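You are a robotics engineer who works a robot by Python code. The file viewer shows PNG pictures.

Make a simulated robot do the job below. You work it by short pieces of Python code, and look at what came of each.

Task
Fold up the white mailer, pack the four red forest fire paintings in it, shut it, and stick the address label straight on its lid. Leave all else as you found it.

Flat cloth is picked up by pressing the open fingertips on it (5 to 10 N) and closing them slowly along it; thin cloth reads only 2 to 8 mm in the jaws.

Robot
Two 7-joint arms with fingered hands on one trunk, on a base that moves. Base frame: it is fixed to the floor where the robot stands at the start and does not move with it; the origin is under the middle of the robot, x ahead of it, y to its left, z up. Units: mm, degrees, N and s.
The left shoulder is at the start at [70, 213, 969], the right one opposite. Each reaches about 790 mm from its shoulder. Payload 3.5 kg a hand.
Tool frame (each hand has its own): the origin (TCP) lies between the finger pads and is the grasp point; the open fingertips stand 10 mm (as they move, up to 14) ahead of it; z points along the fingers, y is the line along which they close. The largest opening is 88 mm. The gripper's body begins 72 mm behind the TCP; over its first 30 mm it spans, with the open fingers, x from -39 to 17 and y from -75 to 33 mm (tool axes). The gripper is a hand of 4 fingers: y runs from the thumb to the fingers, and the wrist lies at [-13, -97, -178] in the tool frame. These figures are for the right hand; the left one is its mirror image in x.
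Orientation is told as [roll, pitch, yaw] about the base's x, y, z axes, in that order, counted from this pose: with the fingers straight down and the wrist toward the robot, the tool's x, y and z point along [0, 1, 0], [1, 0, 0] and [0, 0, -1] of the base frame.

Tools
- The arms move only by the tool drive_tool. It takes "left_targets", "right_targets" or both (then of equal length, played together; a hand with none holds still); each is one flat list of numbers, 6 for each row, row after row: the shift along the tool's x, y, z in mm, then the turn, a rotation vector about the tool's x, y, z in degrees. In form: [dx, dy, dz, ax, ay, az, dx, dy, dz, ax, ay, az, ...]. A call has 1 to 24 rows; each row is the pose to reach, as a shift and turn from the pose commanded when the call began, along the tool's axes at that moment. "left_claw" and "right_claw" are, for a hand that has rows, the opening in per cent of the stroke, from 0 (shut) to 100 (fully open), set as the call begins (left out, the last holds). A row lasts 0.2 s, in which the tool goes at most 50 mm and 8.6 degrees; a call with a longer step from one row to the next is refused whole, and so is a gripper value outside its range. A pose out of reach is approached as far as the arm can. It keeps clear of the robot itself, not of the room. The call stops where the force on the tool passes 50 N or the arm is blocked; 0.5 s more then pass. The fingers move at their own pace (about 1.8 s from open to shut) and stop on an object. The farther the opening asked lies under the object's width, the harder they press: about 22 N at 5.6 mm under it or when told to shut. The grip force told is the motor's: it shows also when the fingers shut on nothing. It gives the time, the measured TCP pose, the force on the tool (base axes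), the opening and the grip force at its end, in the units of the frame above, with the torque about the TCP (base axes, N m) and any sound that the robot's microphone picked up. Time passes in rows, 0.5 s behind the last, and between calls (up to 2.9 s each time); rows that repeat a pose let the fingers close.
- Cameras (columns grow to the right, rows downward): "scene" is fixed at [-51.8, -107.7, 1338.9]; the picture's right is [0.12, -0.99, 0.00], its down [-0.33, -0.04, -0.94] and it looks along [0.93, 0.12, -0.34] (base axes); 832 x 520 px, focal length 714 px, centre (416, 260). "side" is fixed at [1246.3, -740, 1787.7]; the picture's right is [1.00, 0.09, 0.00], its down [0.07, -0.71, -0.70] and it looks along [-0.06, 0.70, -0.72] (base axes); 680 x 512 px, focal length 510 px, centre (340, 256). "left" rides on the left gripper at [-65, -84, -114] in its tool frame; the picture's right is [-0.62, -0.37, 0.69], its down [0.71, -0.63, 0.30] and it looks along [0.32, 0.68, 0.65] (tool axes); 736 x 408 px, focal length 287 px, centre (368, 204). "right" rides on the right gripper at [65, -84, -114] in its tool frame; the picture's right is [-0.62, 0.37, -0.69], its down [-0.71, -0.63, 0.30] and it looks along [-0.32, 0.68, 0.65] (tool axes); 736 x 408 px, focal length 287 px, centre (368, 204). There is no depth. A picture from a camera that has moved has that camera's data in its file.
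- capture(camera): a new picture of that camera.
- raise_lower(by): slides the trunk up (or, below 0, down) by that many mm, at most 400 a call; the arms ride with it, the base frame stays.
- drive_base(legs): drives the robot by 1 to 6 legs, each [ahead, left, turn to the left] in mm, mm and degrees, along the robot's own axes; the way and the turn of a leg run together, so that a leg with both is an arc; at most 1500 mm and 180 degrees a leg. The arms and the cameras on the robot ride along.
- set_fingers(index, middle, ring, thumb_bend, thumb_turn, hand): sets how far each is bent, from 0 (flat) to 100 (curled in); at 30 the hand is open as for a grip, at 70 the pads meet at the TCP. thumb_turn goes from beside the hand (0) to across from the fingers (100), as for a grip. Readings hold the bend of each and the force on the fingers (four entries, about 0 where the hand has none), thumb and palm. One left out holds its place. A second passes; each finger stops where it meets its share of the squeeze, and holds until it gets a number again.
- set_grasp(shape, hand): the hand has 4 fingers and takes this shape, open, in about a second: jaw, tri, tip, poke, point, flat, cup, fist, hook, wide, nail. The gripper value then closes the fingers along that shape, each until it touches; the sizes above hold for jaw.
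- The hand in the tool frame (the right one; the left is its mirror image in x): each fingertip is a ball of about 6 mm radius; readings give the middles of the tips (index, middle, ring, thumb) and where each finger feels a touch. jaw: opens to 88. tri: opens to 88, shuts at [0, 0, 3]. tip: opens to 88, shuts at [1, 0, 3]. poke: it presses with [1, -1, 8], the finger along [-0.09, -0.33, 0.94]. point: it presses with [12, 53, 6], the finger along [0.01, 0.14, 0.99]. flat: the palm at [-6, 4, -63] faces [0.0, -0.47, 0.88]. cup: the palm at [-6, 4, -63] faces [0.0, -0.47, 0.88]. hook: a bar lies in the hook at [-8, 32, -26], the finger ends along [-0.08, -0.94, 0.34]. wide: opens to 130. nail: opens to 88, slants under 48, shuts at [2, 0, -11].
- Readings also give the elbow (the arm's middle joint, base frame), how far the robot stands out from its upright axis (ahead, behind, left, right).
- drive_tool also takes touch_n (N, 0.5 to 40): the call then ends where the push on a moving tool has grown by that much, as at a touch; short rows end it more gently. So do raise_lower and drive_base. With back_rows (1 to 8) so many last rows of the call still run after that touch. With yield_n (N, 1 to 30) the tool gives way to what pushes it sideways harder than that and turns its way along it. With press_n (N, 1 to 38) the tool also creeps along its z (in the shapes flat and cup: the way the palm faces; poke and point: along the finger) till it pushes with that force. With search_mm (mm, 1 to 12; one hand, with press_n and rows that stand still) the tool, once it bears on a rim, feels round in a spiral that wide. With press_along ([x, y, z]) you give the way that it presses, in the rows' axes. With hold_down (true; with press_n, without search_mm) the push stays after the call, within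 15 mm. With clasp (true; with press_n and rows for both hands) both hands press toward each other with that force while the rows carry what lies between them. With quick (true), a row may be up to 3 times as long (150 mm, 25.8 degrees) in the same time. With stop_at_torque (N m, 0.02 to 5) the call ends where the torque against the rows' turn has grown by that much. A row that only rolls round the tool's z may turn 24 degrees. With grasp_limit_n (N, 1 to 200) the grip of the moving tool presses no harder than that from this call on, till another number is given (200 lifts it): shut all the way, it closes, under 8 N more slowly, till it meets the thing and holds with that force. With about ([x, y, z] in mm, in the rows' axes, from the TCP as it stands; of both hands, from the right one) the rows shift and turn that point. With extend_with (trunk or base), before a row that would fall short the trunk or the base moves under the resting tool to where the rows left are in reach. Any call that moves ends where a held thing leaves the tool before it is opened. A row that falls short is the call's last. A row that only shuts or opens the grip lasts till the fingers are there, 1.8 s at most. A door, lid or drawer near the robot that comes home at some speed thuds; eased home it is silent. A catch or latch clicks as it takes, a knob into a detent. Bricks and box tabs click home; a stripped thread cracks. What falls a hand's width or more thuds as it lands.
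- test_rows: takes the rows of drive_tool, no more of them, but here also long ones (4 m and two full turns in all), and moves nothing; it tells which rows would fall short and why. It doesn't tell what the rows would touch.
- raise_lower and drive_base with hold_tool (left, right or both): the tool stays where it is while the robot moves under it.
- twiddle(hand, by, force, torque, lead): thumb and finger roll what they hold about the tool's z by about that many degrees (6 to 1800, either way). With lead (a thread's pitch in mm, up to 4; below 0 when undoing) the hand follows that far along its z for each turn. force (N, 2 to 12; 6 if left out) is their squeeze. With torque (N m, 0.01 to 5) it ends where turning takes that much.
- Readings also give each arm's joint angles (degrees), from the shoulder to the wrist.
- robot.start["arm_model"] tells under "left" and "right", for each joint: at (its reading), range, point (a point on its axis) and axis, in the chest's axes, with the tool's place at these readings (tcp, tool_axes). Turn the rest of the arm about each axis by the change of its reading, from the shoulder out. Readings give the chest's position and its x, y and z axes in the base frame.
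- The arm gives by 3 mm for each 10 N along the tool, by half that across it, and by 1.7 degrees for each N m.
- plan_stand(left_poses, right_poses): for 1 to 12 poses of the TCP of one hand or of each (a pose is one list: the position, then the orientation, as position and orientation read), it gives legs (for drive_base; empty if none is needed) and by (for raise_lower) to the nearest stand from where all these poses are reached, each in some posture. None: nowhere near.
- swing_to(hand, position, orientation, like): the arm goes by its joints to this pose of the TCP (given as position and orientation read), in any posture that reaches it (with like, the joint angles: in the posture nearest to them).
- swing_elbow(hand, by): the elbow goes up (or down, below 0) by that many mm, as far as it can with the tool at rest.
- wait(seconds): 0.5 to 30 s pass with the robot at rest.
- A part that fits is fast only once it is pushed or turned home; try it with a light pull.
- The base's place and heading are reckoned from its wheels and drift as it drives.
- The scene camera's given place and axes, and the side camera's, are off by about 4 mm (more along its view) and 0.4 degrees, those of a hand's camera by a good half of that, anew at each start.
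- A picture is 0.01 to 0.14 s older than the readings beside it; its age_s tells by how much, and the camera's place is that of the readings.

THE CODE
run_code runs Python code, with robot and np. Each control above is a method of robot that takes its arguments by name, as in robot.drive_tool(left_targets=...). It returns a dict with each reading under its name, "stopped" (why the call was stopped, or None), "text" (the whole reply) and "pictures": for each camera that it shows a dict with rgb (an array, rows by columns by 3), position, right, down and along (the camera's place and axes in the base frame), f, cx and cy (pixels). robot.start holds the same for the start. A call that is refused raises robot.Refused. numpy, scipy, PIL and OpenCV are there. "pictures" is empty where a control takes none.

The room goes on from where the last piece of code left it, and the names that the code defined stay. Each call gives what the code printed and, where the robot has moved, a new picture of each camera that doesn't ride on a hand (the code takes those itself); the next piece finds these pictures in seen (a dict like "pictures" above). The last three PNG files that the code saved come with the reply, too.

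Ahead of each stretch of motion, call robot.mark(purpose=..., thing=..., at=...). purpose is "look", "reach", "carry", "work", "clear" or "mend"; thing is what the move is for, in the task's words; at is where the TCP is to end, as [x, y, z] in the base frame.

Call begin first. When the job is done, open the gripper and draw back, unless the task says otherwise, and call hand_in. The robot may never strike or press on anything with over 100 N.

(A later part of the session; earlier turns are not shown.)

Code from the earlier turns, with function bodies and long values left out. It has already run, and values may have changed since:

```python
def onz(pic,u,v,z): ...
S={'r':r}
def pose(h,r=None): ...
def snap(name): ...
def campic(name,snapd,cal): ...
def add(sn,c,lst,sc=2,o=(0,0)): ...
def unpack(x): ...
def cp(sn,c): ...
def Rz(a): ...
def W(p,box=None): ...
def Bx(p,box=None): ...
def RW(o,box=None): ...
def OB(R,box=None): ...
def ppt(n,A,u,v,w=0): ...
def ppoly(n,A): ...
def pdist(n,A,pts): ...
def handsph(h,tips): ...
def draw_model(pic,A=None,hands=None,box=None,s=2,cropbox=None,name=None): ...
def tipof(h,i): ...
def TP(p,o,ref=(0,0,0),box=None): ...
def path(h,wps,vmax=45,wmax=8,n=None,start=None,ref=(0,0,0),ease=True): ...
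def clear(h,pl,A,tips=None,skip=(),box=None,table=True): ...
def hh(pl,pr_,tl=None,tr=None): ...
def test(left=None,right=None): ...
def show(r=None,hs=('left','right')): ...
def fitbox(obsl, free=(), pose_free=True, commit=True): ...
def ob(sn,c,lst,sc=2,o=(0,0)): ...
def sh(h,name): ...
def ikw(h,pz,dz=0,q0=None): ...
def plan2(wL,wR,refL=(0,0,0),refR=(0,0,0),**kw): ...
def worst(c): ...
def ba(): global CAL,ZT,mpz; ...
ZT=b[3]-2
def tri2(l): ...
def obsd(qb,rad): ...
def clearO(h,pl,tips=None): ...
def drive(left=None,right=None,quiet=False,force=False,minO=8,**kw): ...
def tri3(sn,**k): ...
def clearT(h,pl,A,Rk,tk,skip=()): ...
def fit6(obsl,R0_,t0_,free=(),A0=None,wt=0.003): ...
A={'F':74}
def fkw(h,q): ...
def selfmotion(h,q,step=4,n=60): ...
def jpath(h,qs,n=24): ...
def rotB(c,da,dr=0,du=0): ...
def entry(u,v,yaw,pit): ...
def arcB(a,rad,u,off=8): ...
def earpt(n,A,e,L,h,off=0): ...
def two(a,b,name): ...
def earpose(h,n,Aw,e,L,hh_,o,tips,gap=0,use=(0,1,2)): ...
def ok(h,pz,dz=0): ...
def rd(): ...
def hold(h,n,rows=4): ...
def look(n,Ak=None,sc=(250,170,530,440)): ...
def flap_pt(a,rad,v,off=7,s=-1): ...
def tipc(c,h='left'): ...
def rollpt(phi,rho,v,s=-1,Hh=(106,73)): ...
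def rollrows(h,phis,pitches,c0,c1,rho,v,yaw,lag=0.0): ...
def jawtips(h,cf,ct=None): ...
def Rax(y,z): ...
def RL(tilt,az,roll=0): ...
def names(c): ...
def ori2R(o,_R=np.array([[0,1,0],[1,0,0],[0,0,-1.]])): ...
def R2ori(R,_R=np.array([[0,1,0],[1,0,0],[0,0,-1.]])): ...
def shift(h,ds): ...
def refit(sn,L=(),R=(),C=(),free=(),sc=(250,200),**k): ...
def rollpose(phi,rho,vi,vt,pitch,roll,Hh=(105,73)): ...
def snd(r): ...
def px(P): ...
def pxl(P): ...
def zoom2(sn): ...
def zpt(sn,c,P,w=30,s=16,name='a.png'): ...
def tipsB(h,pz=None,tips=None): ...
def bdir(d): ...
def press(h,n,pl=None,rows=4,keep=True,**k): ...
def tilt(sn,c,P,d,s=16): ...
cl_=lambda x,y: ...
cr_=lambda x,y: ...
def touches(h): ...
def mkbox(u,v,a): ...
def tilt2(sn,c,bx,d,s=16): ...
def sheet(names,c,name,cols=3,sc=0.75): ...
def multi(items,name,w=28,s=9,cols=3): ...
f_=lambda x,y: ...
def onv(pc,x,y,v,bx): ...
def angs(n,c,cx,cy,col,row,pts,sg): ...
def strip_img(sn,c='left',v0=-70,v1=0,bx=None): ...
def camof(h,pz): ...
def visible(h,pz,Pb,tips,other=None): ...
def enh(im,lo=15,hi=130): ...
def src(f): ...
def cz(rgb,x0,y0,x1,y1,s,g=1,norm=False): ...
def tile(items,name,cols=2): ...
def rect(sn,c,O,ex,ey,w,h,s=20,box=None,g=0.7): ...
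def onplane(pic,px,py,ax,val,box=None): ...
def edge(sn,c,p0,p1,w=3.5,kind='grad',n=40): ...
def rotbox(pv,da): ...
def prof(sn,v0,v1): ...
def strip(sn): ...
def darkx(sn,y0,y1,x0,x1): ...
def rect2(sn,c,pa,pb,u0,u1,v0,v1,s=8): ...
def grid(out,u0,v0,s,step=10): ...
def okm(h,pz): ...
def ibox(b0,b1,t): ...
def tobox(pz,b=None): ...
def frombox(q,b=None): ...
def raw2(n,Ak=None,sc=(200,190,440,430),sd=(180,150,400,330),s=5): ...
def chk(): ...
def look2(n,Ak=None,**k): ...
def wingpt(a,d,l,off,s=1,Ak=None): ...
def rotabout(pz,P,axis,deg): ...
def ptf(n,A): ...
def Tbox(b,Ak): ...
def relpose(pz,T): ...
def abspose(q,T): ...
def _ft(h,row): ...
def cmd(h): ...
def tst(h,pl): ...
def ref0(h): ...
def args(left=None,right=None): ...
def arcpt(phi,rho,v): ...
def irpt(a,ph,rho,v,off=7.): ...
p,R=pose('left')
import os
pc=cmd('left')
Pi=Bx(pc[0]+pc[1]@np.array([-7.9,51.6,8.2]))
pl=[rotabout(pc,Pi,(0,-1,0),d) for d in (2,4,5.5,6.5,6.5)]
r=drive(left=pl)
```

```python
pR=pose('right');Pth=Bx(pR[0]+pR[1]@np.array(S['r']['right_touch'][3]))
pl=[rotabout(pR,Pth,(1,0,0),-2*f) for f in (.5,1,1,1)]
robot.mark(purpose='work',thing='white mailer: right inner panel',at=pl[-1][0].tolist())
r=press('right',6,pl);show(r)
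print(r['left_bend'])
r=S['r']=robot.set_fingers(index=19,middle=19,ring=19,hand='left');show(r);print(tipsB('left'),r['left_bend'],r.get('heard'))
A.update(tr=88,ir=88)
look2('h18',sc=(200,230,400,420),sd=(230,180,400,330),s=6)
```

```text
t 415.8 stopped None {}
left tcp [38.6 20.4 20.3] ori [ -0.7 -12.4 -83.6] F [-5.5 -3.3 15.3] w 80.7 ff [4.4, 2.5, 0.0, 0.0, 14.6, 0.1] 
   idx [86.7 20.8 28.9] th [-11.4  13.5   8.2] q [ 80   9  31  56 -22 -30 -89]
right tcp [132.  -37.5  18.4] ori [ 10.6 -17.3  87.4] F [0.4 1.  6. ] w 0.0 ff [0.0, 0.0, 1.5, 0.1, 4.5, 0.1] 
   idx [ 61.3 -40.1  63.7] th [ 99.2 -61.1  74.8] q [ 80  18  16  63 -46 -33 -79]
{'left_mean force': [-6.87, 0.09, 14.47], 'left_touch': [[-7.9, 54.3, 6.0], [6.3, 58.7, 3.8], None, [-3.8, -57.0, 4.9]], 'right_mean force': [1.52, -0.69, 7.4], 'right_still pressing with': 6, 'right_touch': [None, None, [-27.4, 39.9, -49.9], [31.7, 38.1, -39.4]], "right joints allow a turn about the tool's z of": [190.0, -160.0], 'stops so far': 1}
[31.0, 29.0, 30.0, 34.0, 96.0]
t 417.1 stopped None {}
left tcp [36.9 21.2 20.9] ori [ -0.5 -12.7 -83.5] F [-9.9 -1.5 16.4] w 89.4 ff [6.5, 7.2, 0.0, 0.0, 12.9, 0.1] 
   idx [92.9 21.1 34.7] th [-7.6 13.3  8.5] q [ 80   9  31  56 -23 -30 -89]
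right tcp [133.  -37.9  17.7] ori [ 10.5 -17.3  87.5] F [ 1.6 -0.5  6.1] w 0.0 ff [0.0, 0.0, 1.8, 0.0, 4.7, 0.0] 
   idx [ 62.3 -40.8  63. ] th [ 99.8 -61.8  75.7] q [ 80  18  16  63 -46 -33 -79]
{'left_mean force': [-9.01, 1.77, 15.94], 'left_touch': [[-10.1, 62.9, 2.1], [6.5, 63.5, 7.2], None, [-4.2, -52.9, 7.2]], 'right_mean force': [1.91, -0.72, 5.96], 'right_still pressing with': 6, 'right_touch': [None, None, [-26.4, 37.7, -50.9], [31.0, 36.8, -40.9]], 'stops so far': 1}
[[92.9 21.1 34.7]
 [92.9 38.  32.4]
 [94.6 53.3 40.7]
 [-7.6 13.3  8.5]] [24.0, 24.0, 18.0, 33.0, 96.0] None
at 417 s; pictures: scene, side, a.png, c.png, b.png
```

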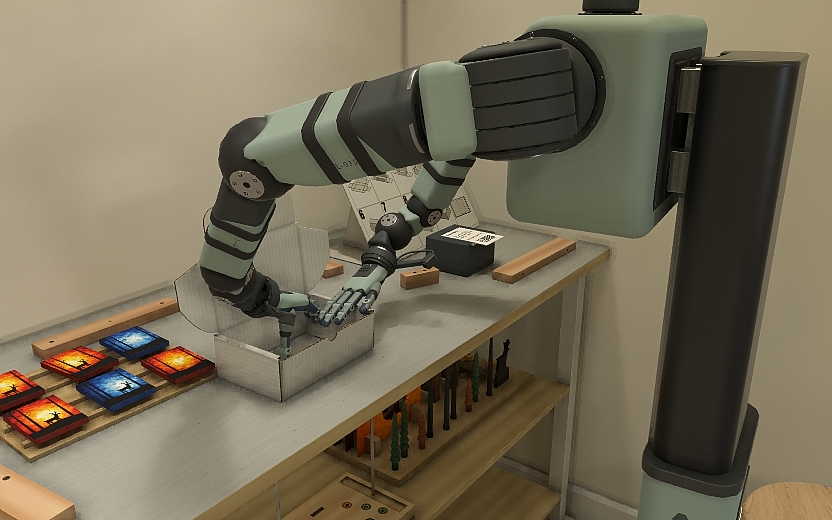

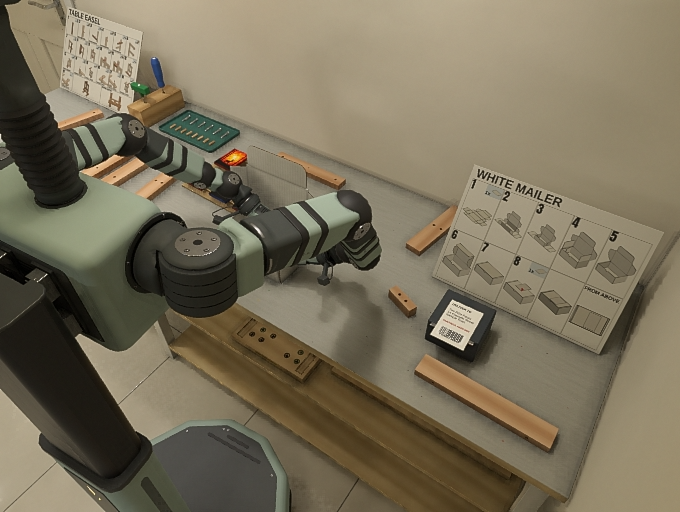

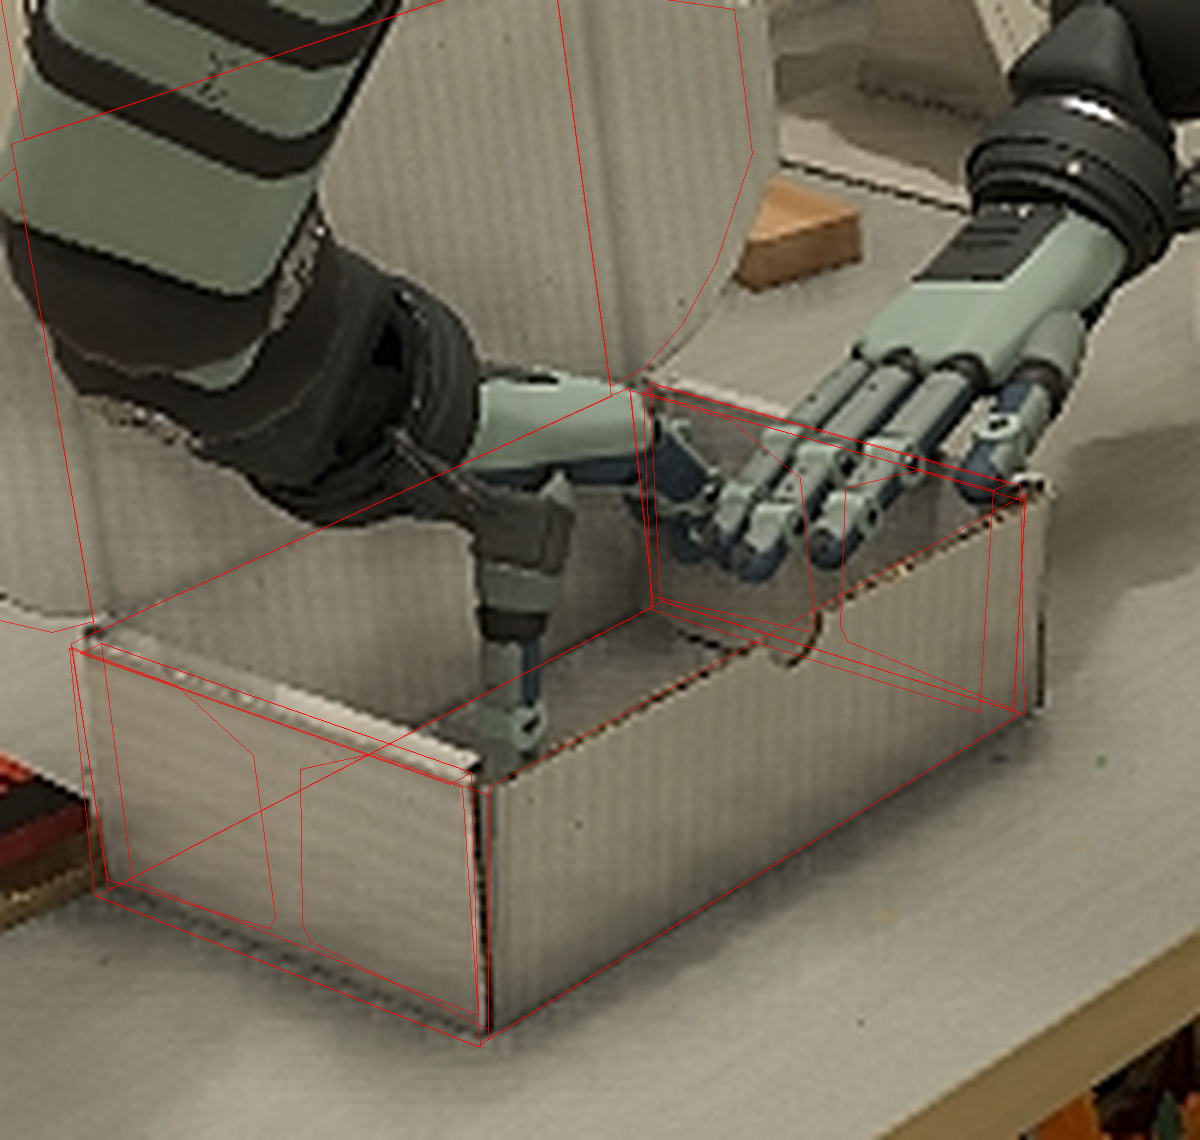

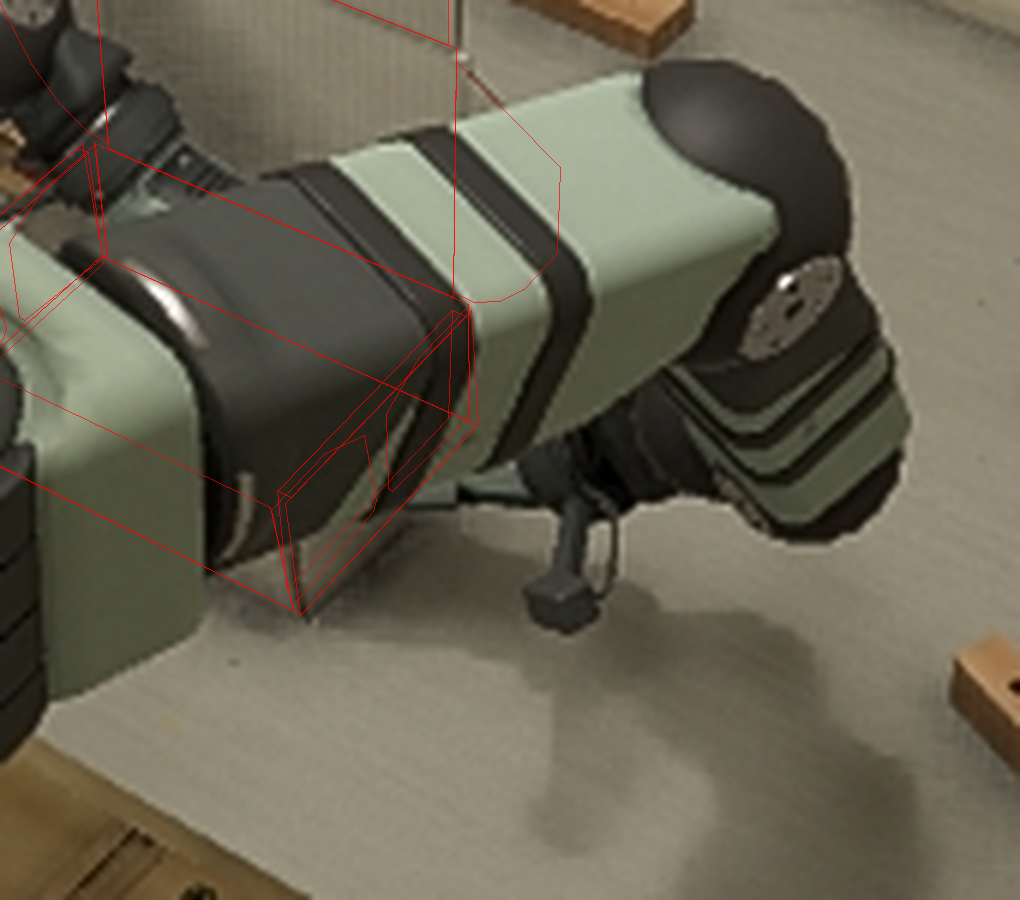

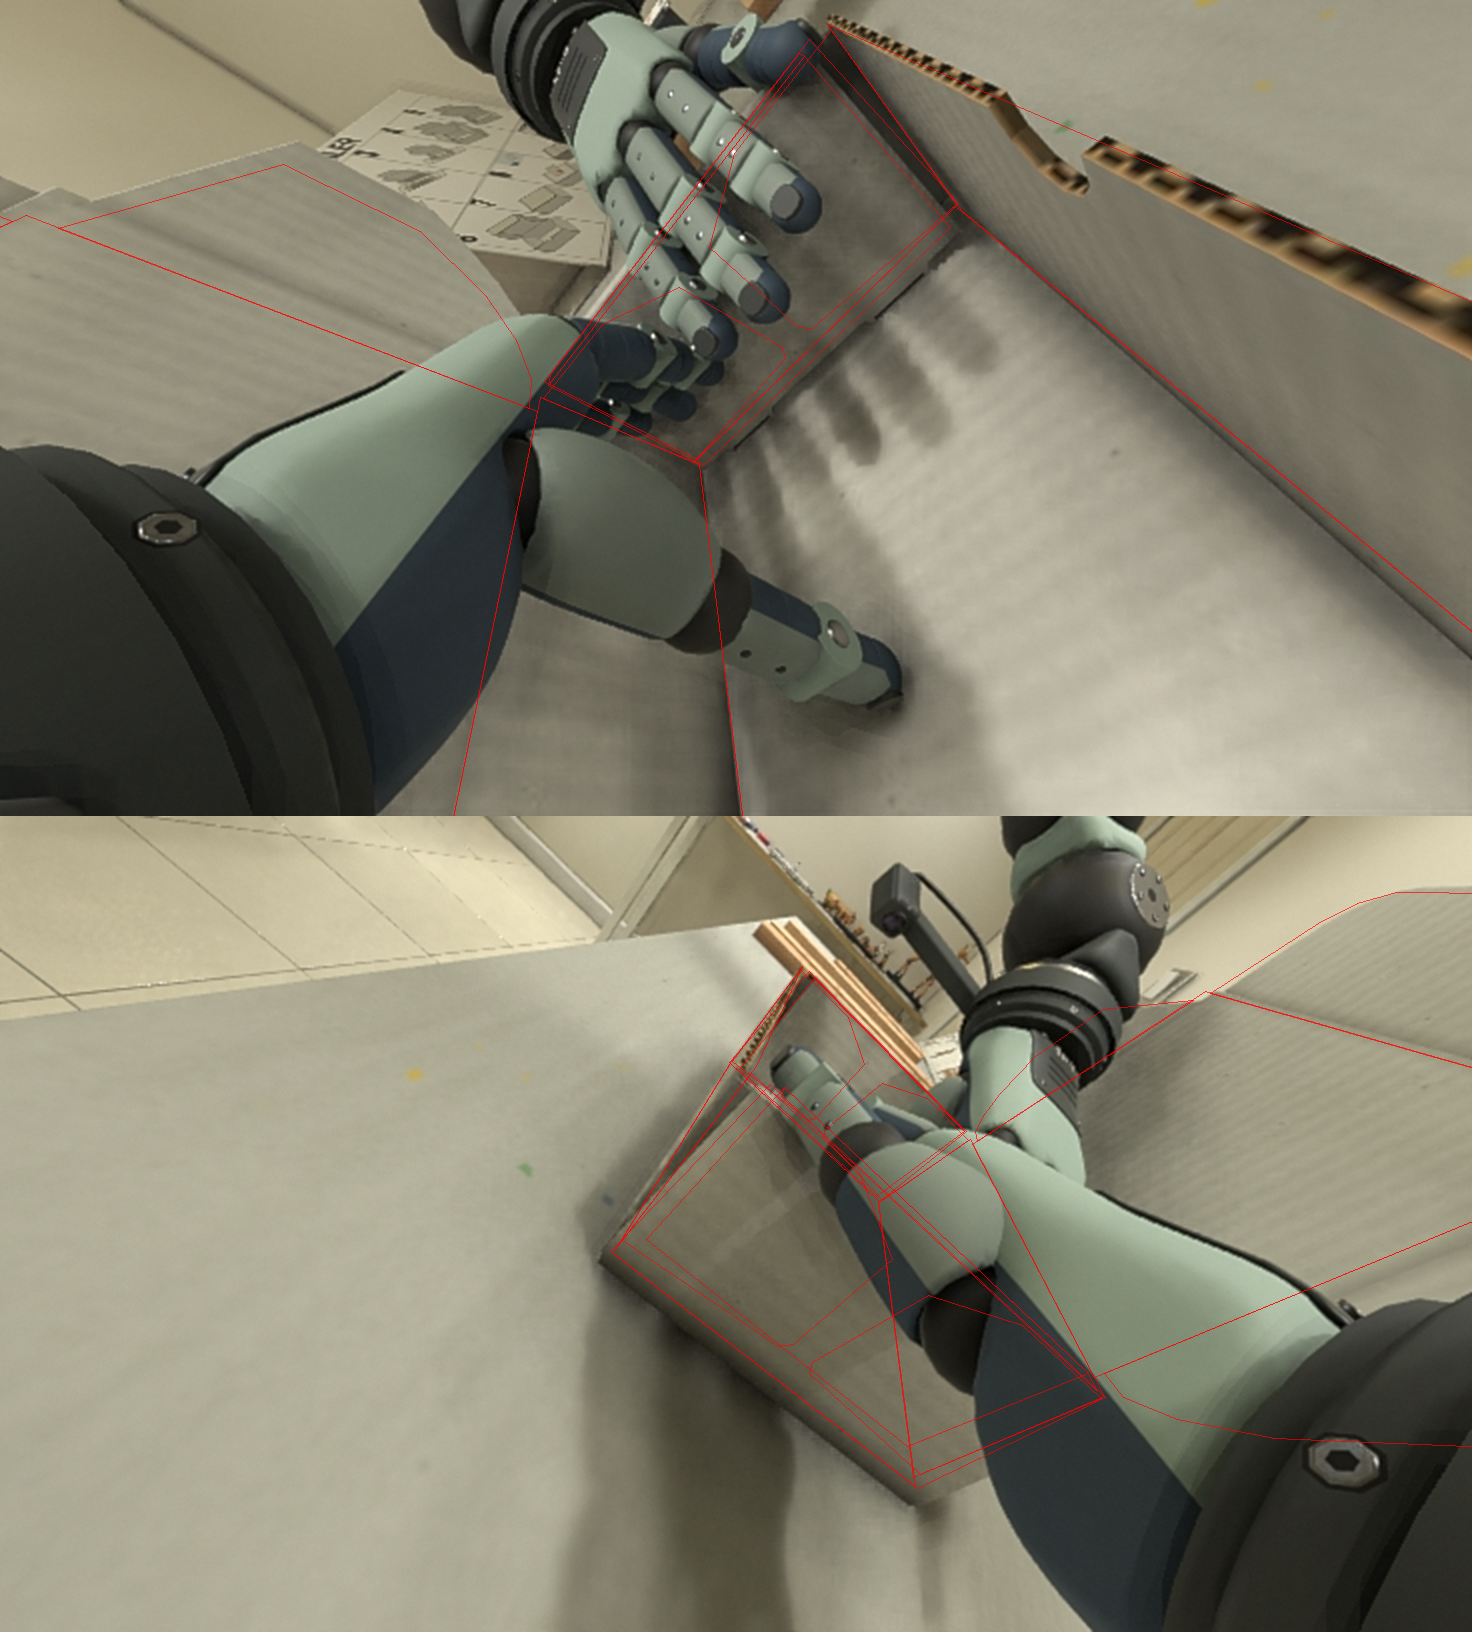

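```python
o=ob('h18','scene',[('base',-109,-67,487,1033),('base',109,-67,1043,706),('base',-109,67,104,876)],6,(200,230))
o+=ob('h18','side',[('base',109,-67,309,622),('lid',97,266,462,57)],6,(230,180))
o+=ob('h18','left',[('wr',158,238,297,143),('lid',97,266,57,188),('F',105,-137,829,20)],2)
o+=ob('h18','right',[('base',109,-67,601,1259-816),('base',109,67,912,1503-816)],2)
fitbox(o,free=('B','F','wr'))
draw_model(cp('h18','left'),A,s=7,cropbox=(320,70,510,260),name='b.png')
draw_model(cp('h18','right'),A,s=6,cropbox=(270,60,520,300),name='a.png')
pc_=cp('h18','left')
for px in [(876/2,319/2),(925/2,272/2),(735/2,450/2),(770/2,415/2)]: print(Bx(onz(pc_,*px,ZT+2)) if True else '')
show();print(tipsB('left'))
for h in('left','right'):
    p,R=pose(h);print([None if t is None else Bx(p+R@np.array(t)).round(1).tolist() for t in S['r'][h+'_touch']])
```

```text
box in BOX0 [-165.7   69.6    0. ] -2.45 {'B': np.float64(86.2), 'F': np.float64(85.6), 'wr': np.float64(11.3)} res [-0.1 -0.3 -0.3 -0.1  2.   0.3 -0.3 -0.1  0.9  0.7  1.3  0.1 -0.7  0.1 -2.1 -1.3  0.3 -1.6  1.3  0.1]
[ 86.4 -23.9   2. ]
[ 87.1 -44.7   2. ]
[85.9 47.7  2. ]
[87.1 27.6  2. ]
t 417.1 stopped None {}
left tcp [29.6 22.3 20.9] ori [ -0.5 -12.7 -82.2] F [-9.9 -1.8 16.4] w 89.4 ff [6.5, 7.2, 0.0, 0.0, 12.9, 0.1] 
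   idx [85.6 23.4 34.7] th [-14.7  13.4   8.5] q [ 80   9  31  56 -23 -30 -89]
right tcp [127.  -34.7  17.7] ori [ 10.5 -17.3  88.8] F [ 1.6 -0.4  6.1] w 0.0 ff [0.0, 0.0, 1.8, 0.0, 4.7, 0.0] 
   idx [ 56.4 -39.1  63. ] th [ 94.3 -59.3  75.7] q [ 80  18  16  63 -46 -33 -79]
{'left_mean force': [-9.01, 1.77, 15.94], 'left_touch': [[-10.1, 62.9, 2.1], [6.5, 63.5, 7.2], None, [-4.2, -52.9, 7.2]], 'right_mean force': [1.91, -0.72, 5.96], 'right_still pressing with': 6, 'right_touch': [None, None, [-26.4, 37.7, -50.9], [31.0, 36.8, -40.9]], 'stops so far': 1}
[[ 85.6  23.4  34.7]
 [ 85.2  40.4  32.4]
 [ 86.5  55.7  40.7]
 [-14.7  13.4   8.5]]
[[92.2, 20.6, 32.7], [91.7, 37.3, 27.7], None, [-19.4, 11.3, 2.2]]
[None, None, [105.2, 1.0, 72.1], [105.0, -57.2, 72.4]]
at 417 s; pictures: b.png, a.png
```

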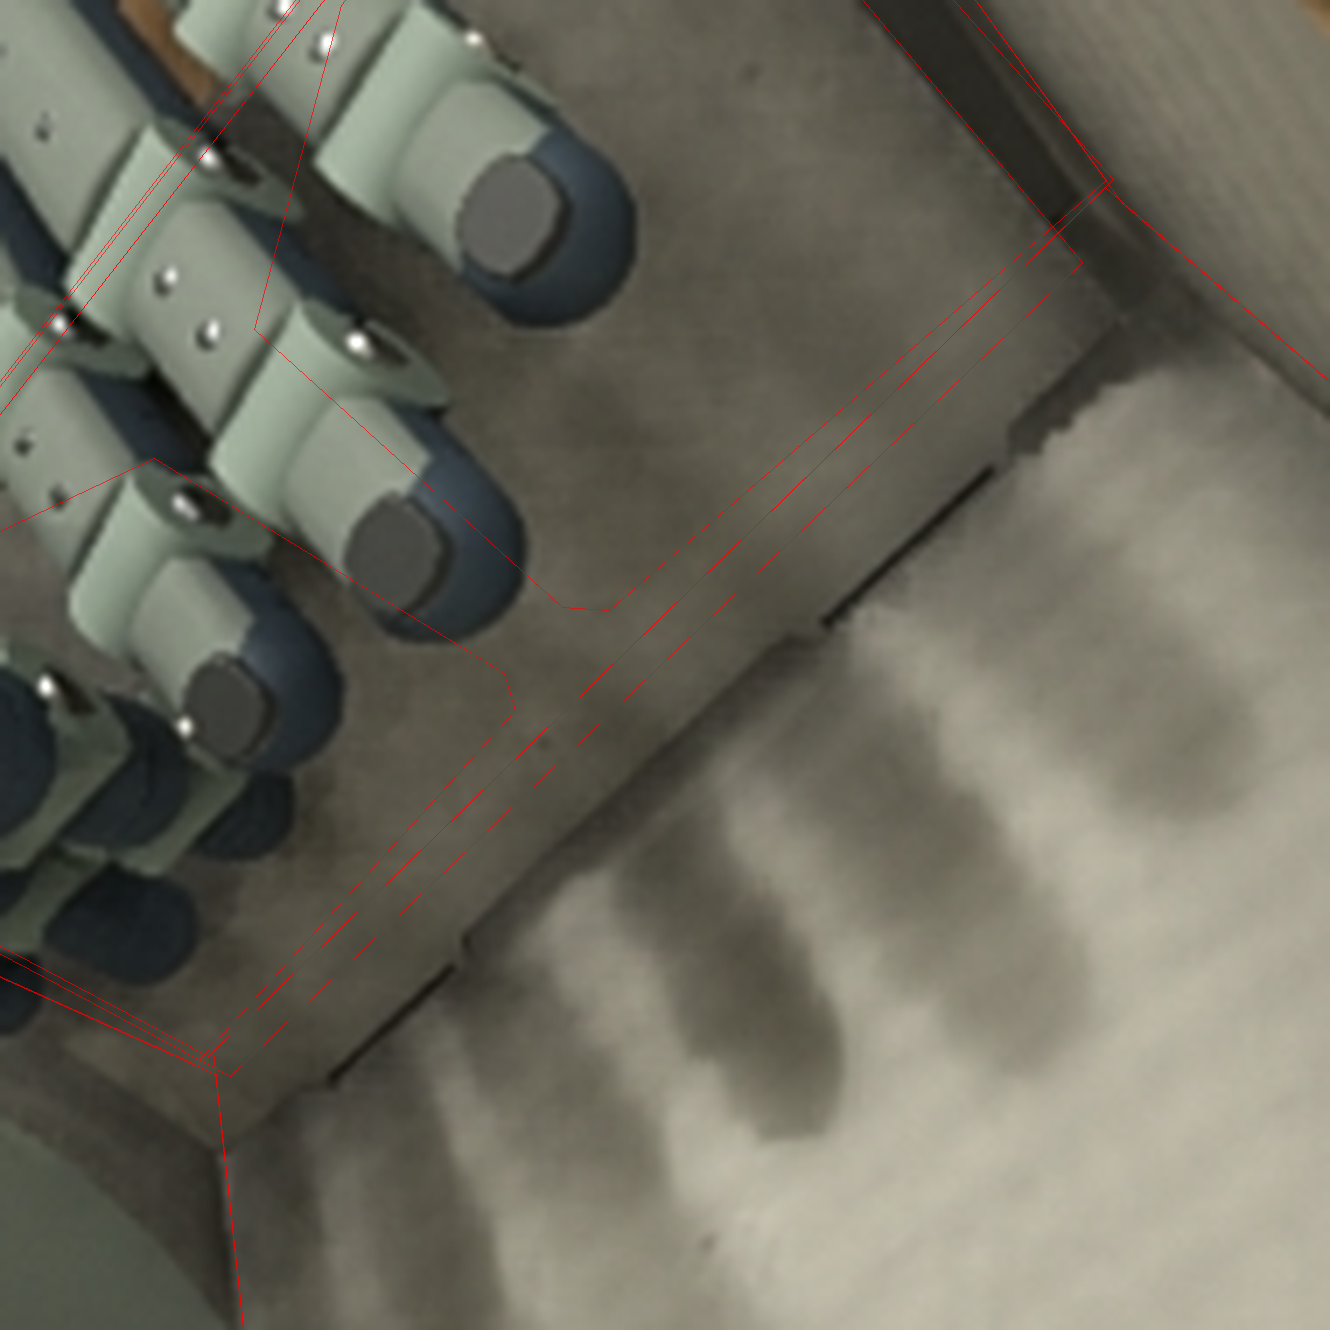

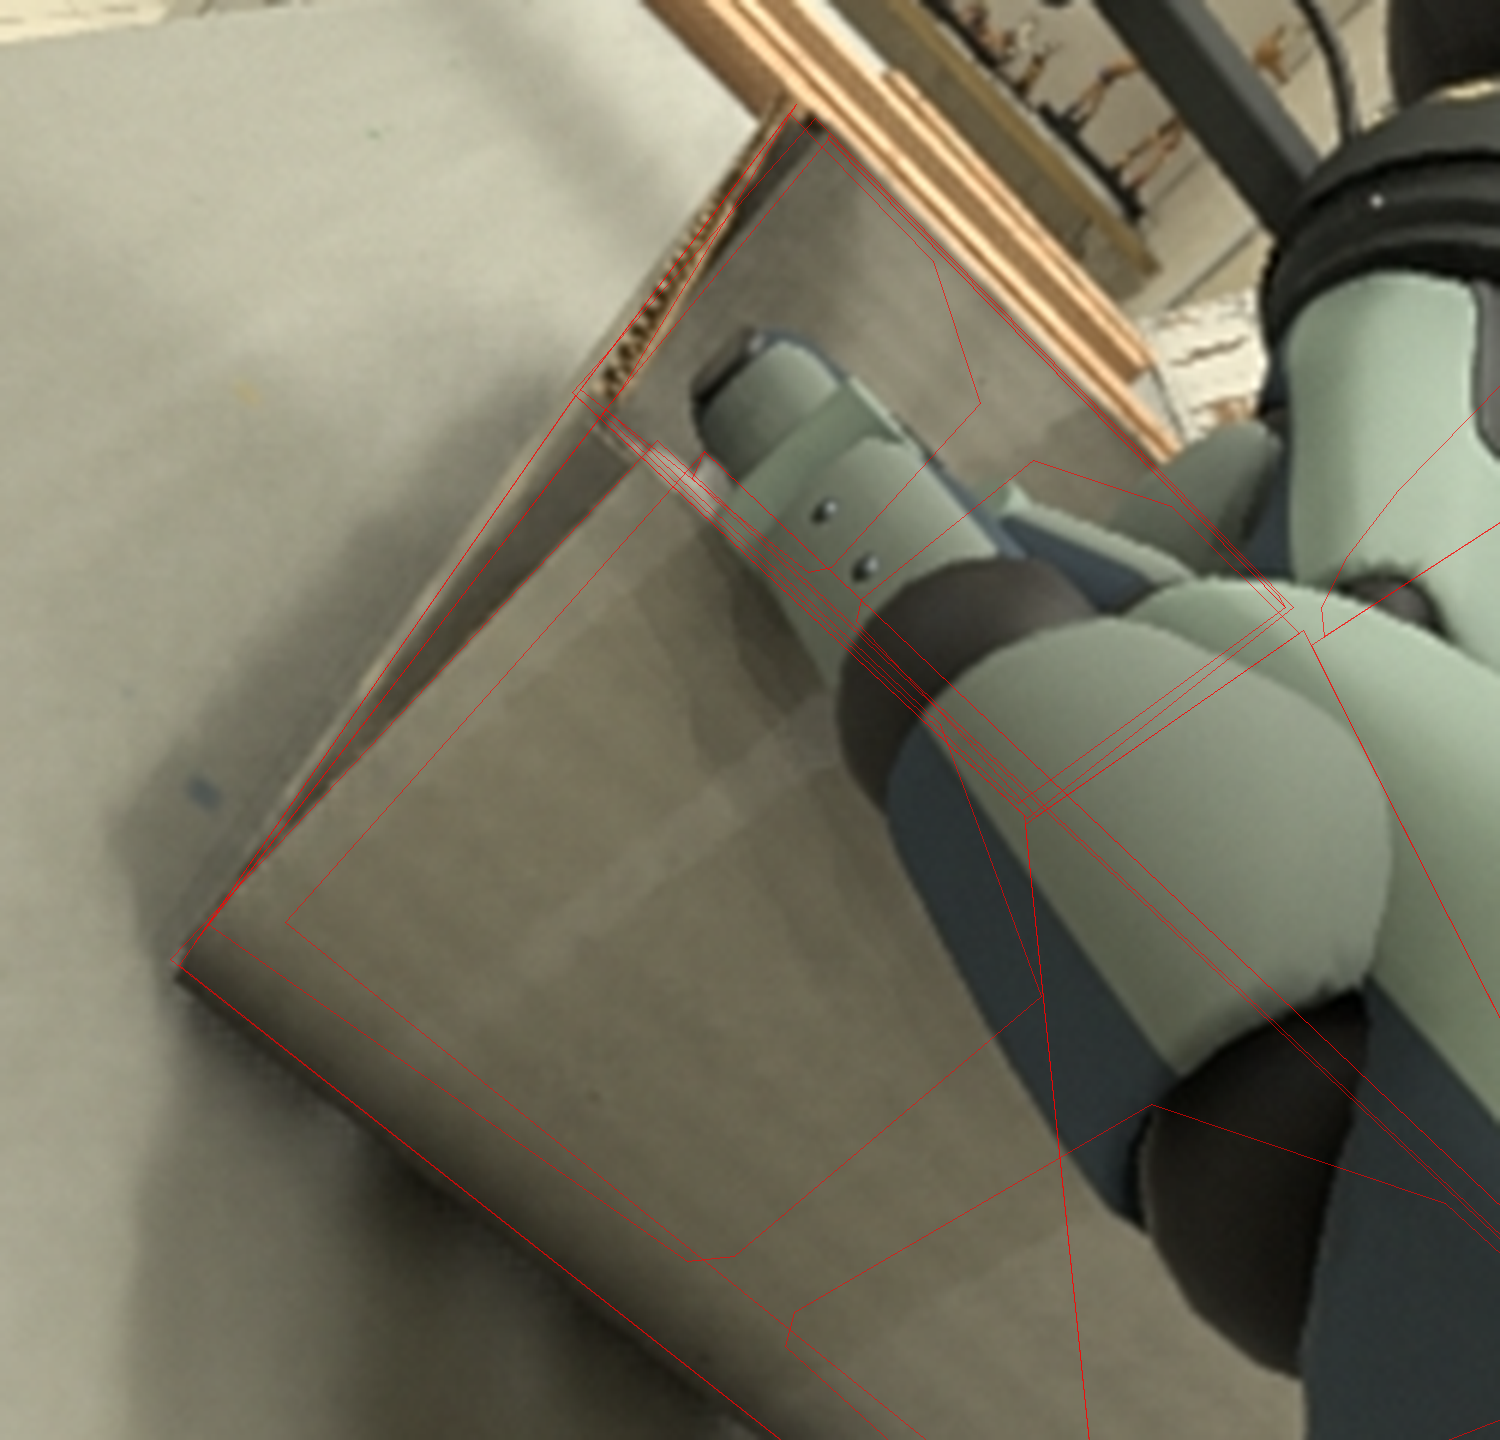

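```python
robot.mark(purpose='work',thing='white mailer: right inner panel',at=pose('right')[0].tolist())
r=press('right',1.0,rows=6);show(r);print(tipsB('left'),r['left_bend'],r.get('heard'))
snap('h19');draw_model(cp('h19','left'),A,s=7,cropbox=(320,70,510,260),name='b.png')
draw_model(cp('h19','right'),A,s=6,cropbox=(270,60,520,300),name='a.png')
```

```text
t 418.8 stopped None {}
left tcp [29.4 23.8 21.4] ori [ -0.5 -12.6 -82. ] F [-6.8 -0.3 15.3] w 92.0 ff [4.1, 7.7, 0.0, 0.0, 15.4, 0.0] 
   idx [86.4 27.9 38.4] th [-15.1  15.5   9.1] q [ 80   9  32  56 -23 -30 -89]
right tcp [125.3 -34.1  18.9] ori [ 10.5 -16.7  88.6] F [ 1.3 -0.3  1.5] w 0.0 ff [0.1, 0.0, 0.0, 0.1, 1.3, 0.0] 
   idx [ 54.2 -38.2  63.5] th [ 92.  -59.7  75.6] q [ 81  18  15  64 -46 -32 -79]
{'left_mean force': [-6.77, 4.03, 15.79], 'left_touch': [[-7.4, 65.7, -0.3], [3.2, 64.2, 6.5], None, [-3.2, -51.4, 7.0]], 'right_mean force': [0.99, -0.74, 2.56], 'right_still pressing with': 1, 'right_touch': [None, None, None, [28.8, 29.2, -42.7]], "right joints allow a turn about the tool's z of": [190.0, -160.0], 'stops so far': 1}
[[ 86.4  27.9  38.4]
 [ 87.1  39.1  34.1]
 [ 85.9  56.1  40. ]
 [-15.1  15.5   9.1]] [23.0, 23.0, 19.0, 33.0, 96.0] None
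at 419 s; pictures: scene, side, b.png, a.png
```

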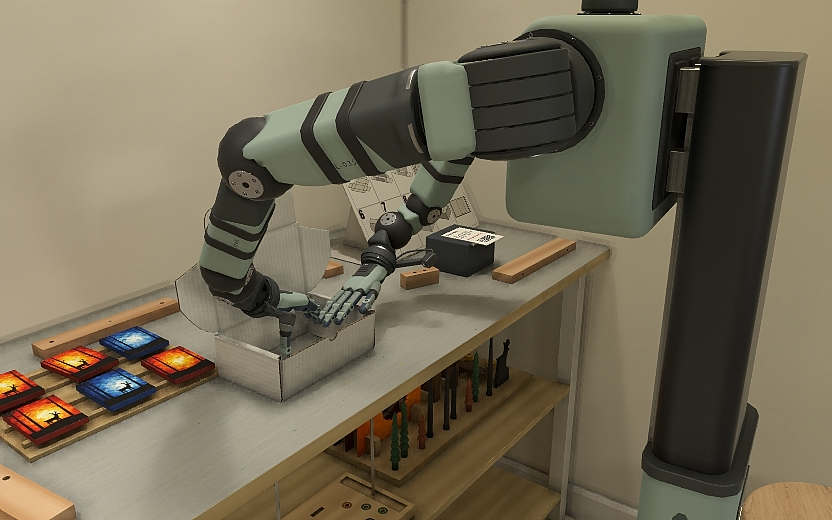

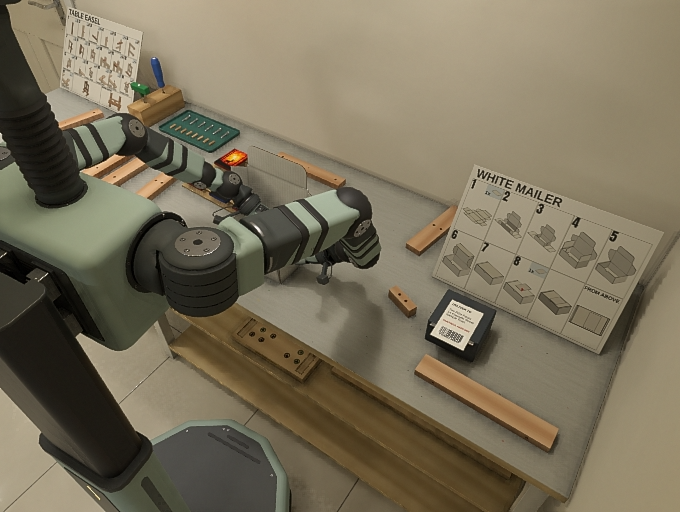

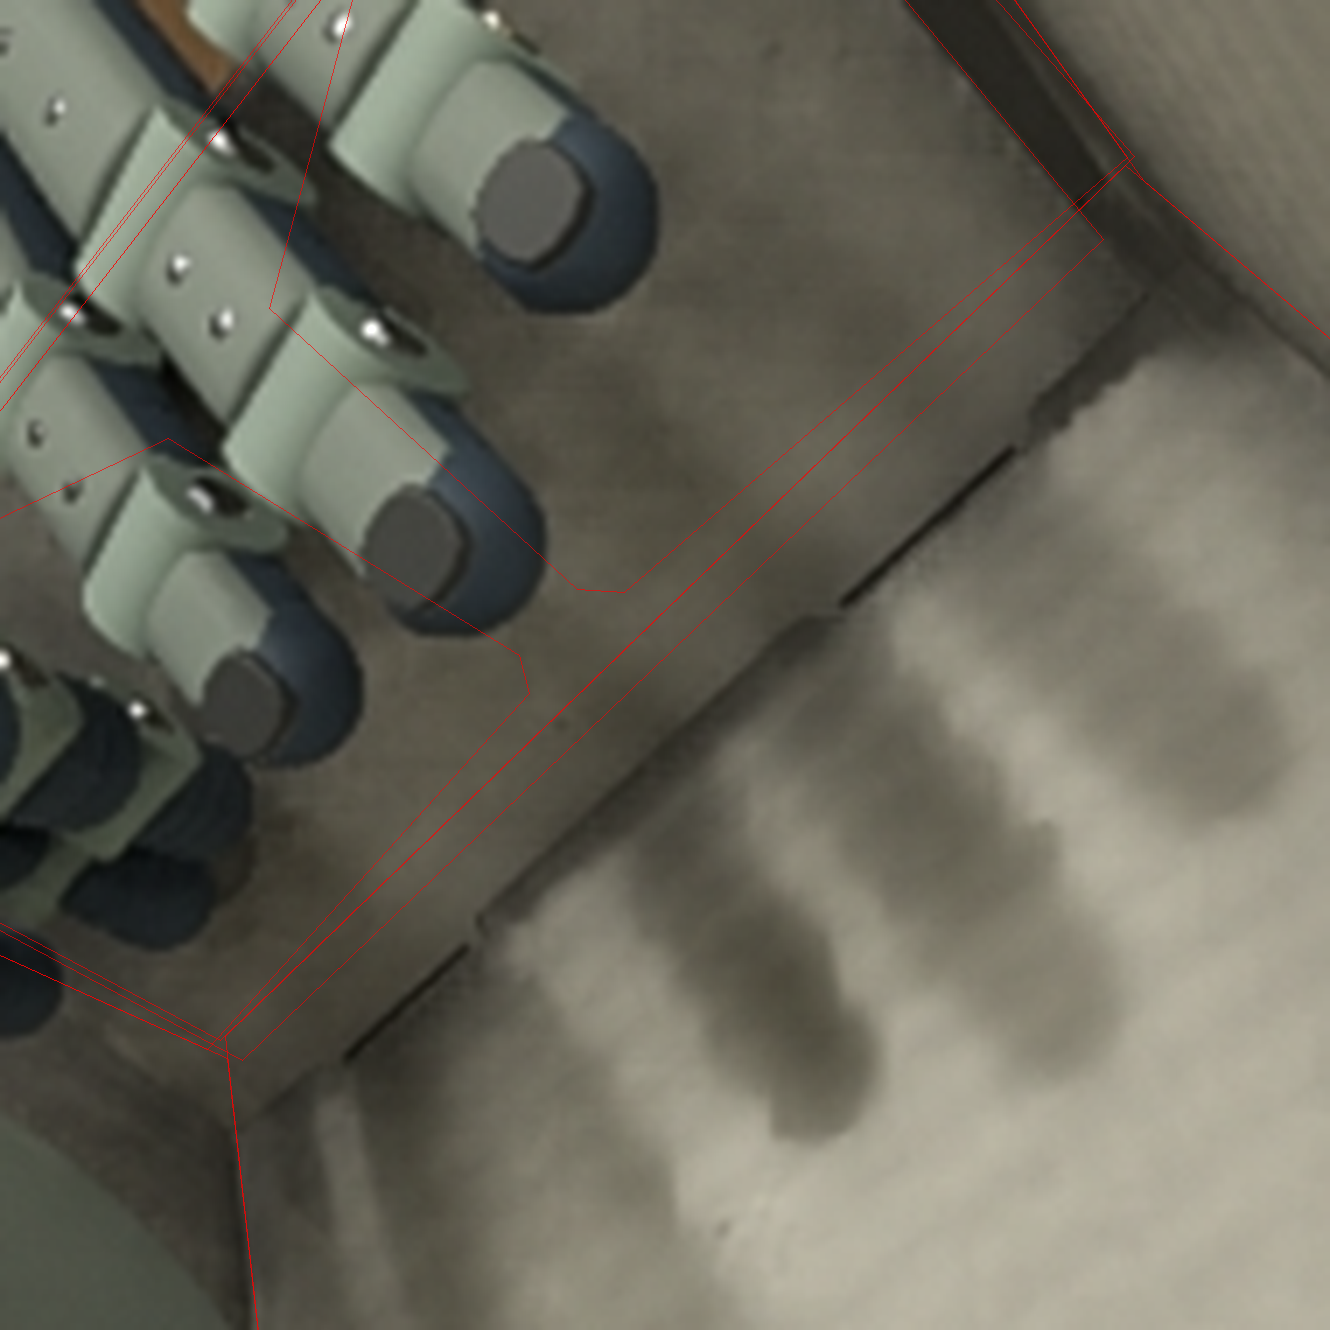

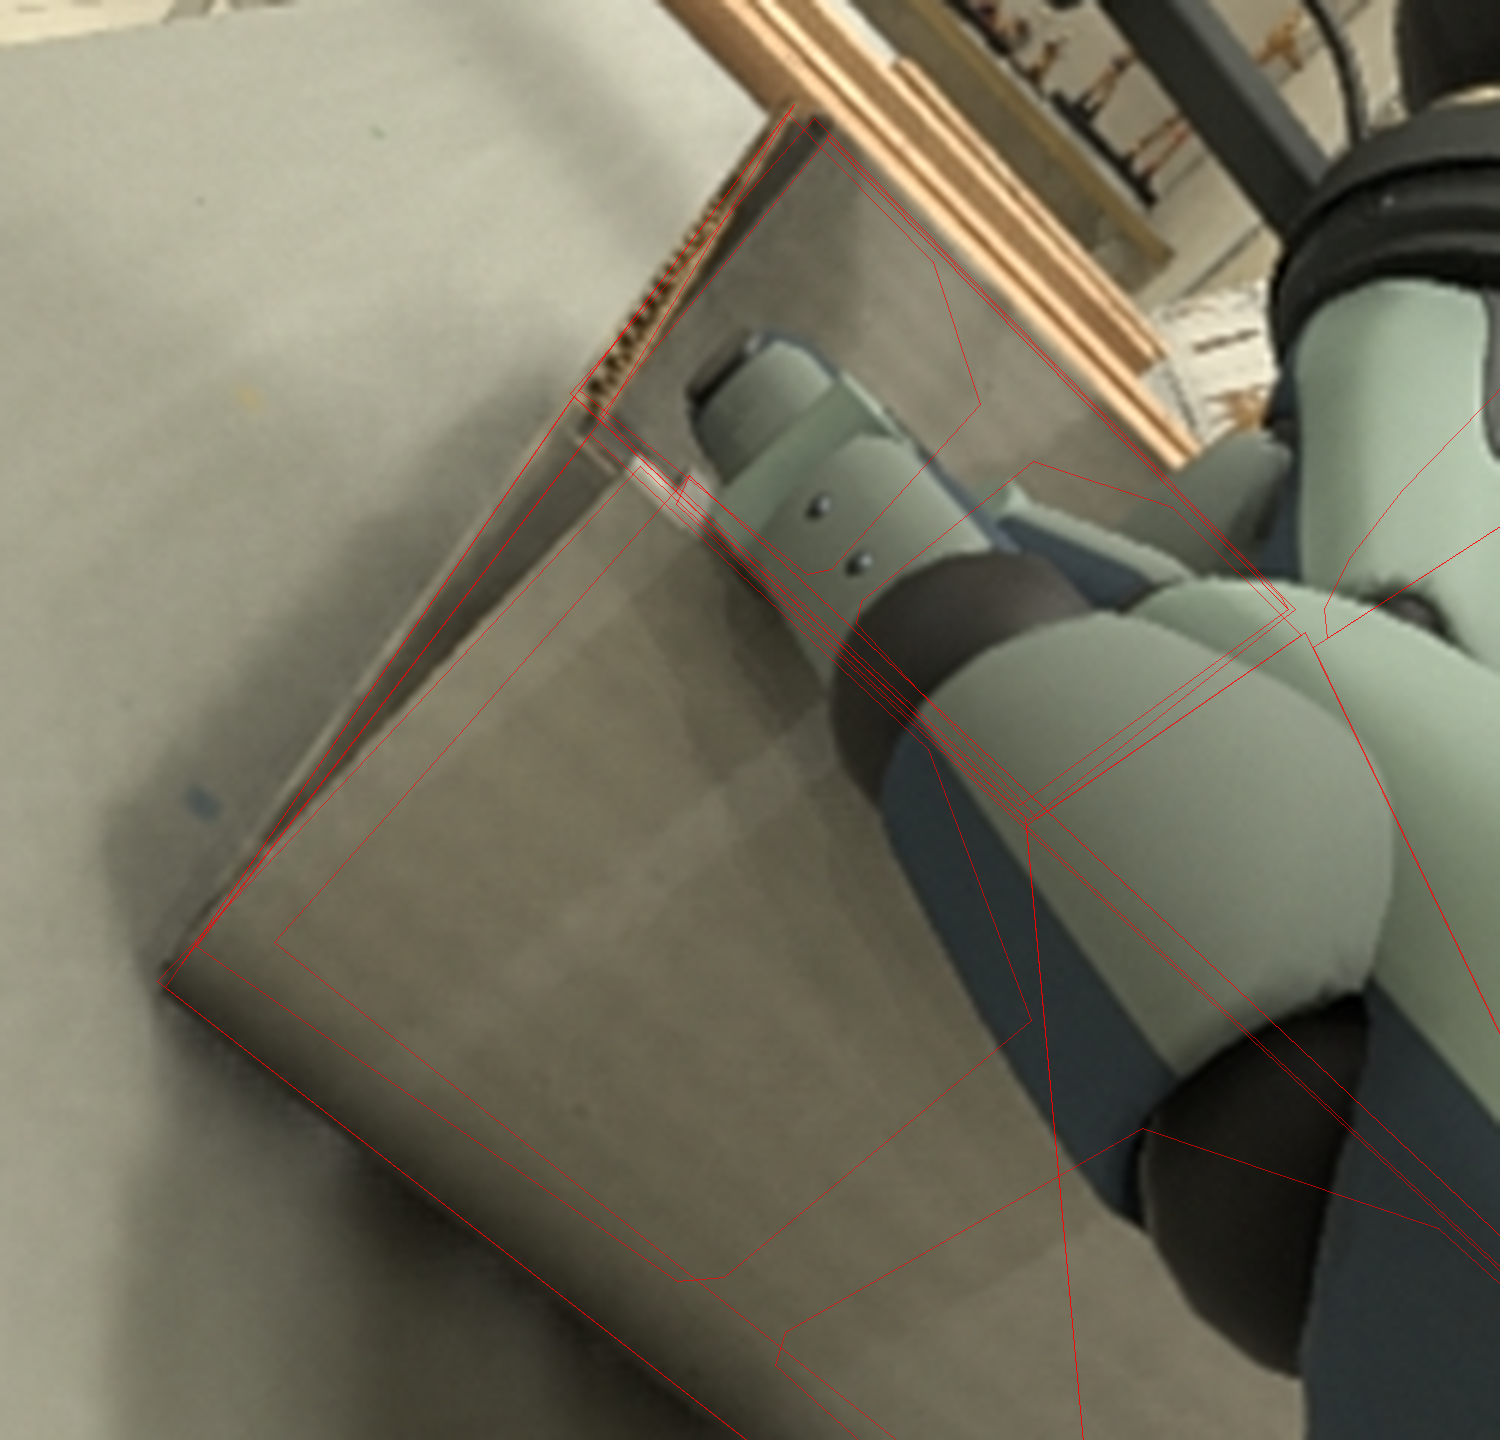

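```python
A.update(tr=95,ir=71);A['or']=88.5
pR=pose('right')
w=[(pR[0]+[0,0,25],pR[1]),TP((138,-38,75),(5,-13,89)),TP((158,-40,95),(0,-8,90))]
plR=path('right',w,vmax=30)
jr_=[[4.6,49,1.8],[-8.6,49.7,3.5],[-23.2,49.8,0],[0.6,-50.7,1.4]]
GP=TP((102.5,-38,20),(0,0,90))
print(clear('right',plR,A),hh([pose('left')],plR),ok('right',GP),tst('right',plR+path('right',[GP],start=plR[-1])))
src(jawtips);print(jawtips('right',55))
print(hh([pose('left')],[GP],tr=list(jawtips('right',55))),clear('right',[GP],A,jawtips('right',55)),clear('right',[GP],A,jawtips('right',24),skip=('idxT','midT','ringT','thT')))
```

```text
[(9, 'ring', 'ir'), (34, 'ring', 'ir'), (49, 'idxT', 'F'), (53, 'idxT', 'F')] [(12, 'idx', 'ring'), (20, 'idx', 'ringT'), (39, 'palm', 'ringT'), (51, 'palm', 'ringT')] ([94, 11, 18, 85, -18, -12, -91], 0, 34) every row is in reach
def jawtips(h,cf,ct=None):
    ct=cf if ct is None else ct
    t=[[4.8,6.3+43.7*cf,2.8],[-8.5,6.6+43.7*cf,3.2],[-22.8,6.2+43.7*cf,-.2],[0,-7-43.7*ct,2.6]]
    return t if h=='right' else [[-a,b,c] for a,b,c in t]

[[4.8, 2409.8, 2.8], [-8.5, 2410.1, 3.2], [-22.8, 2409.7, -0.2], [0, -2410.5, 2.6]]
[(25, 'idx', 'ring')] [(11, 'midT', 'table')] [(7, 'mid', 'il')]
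at 419 s; pictures: scene, side
```

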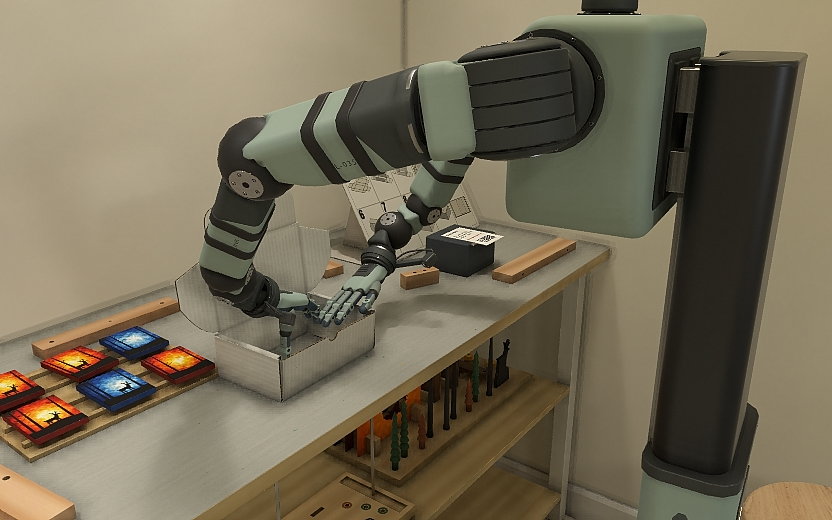

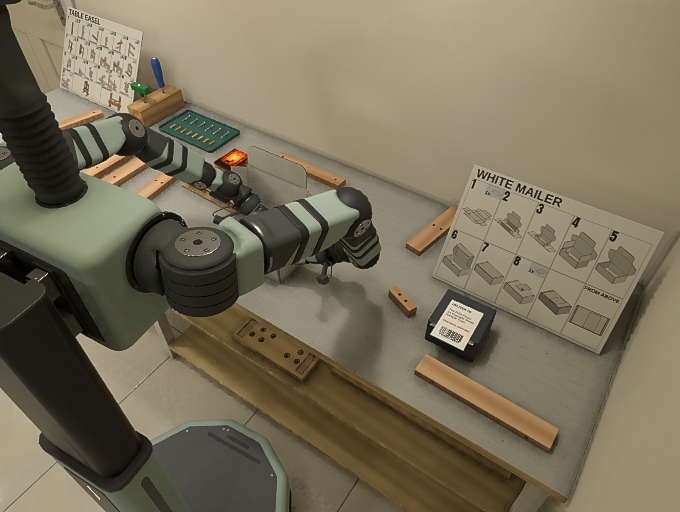

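```python
print(hh([pose('left')],[GP],tr=jawtips('right',.55)),clear('right',[GP],A,jawtips('right',.55)),clear('right',[GP],A,jawtips('right',.1),skip=('idxT','midT','ringT','thT')))
robot.mark(purpose='reach',thing='white mailer: right wall',at=GP[0].tolist())
r=drive(right=plR)
r=S['r']=robot.set_grasp(shape='jaw',hand='right');show(r)
look2('h20',sc=(200,230,400,420),sd=(230,180,400,330),s=6)
```

```text
[(23, 'idx', 'ring')] [(9, 'midT', 'base')] [(-3, 'mid', 'ir')]
t 420.1 stopped None {}
right tcp [158.8 -39.8  96.4] ori [ 0.1 -7.8 89.7] F [-0.2  0.3  0.3] w 0.0 ff [0.1, 0.0, 0.0, 0.0, 0.1, 0.0] 
   idx [ 81.5 -49.3 128. ] th [117.2 -74.3 141.3] q [108  15   1  96 -41 -15 -90]
{'left_touch': [[-15.1, 69.2, -1.7], [11.3, 69.7, 4.8], None, [-3.6, -50.6, 7.5]], "right joints allow a turn about the tool's z of": [310.0, -120.0], 'stops so far': 1}
t 421.0 stopped None {}
left tcp [32.  23.4 20.7] ori [ -0.5 -12.8 -82.1] F [-5.2 -0.1 16.7] w 95.6 ff [5.3, 4.7, 0.0, 0.0, 16.1, 0.0] 
   idx [94.4 20.2 40.3] th [-12.   13.4   7.5] q [ 80   9  32  56 -23 -30 -89]
right tcp [158.7 -40.5  96. ] ori [ 0.  -8.  89.7] F [ 0.1 -0.5  1.3] w 84.2 ff [0.0, 0.1, 0.0, 0.0, 0.1, 0.1] 
   idx [107.9 -45.3 100.7] th [198.4 -52.2  87. ] q [108  15   1  96 -41 -15 -90]
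{'left_touch': [[-16.0, 69.9, -3.3], [10.2, 70.1, 4.0], None, [-2.1, -50.7, 7.1]], 'stops so far': 1}
at 421 s; pictures: scene, side, a.png, c.png, b.png
```

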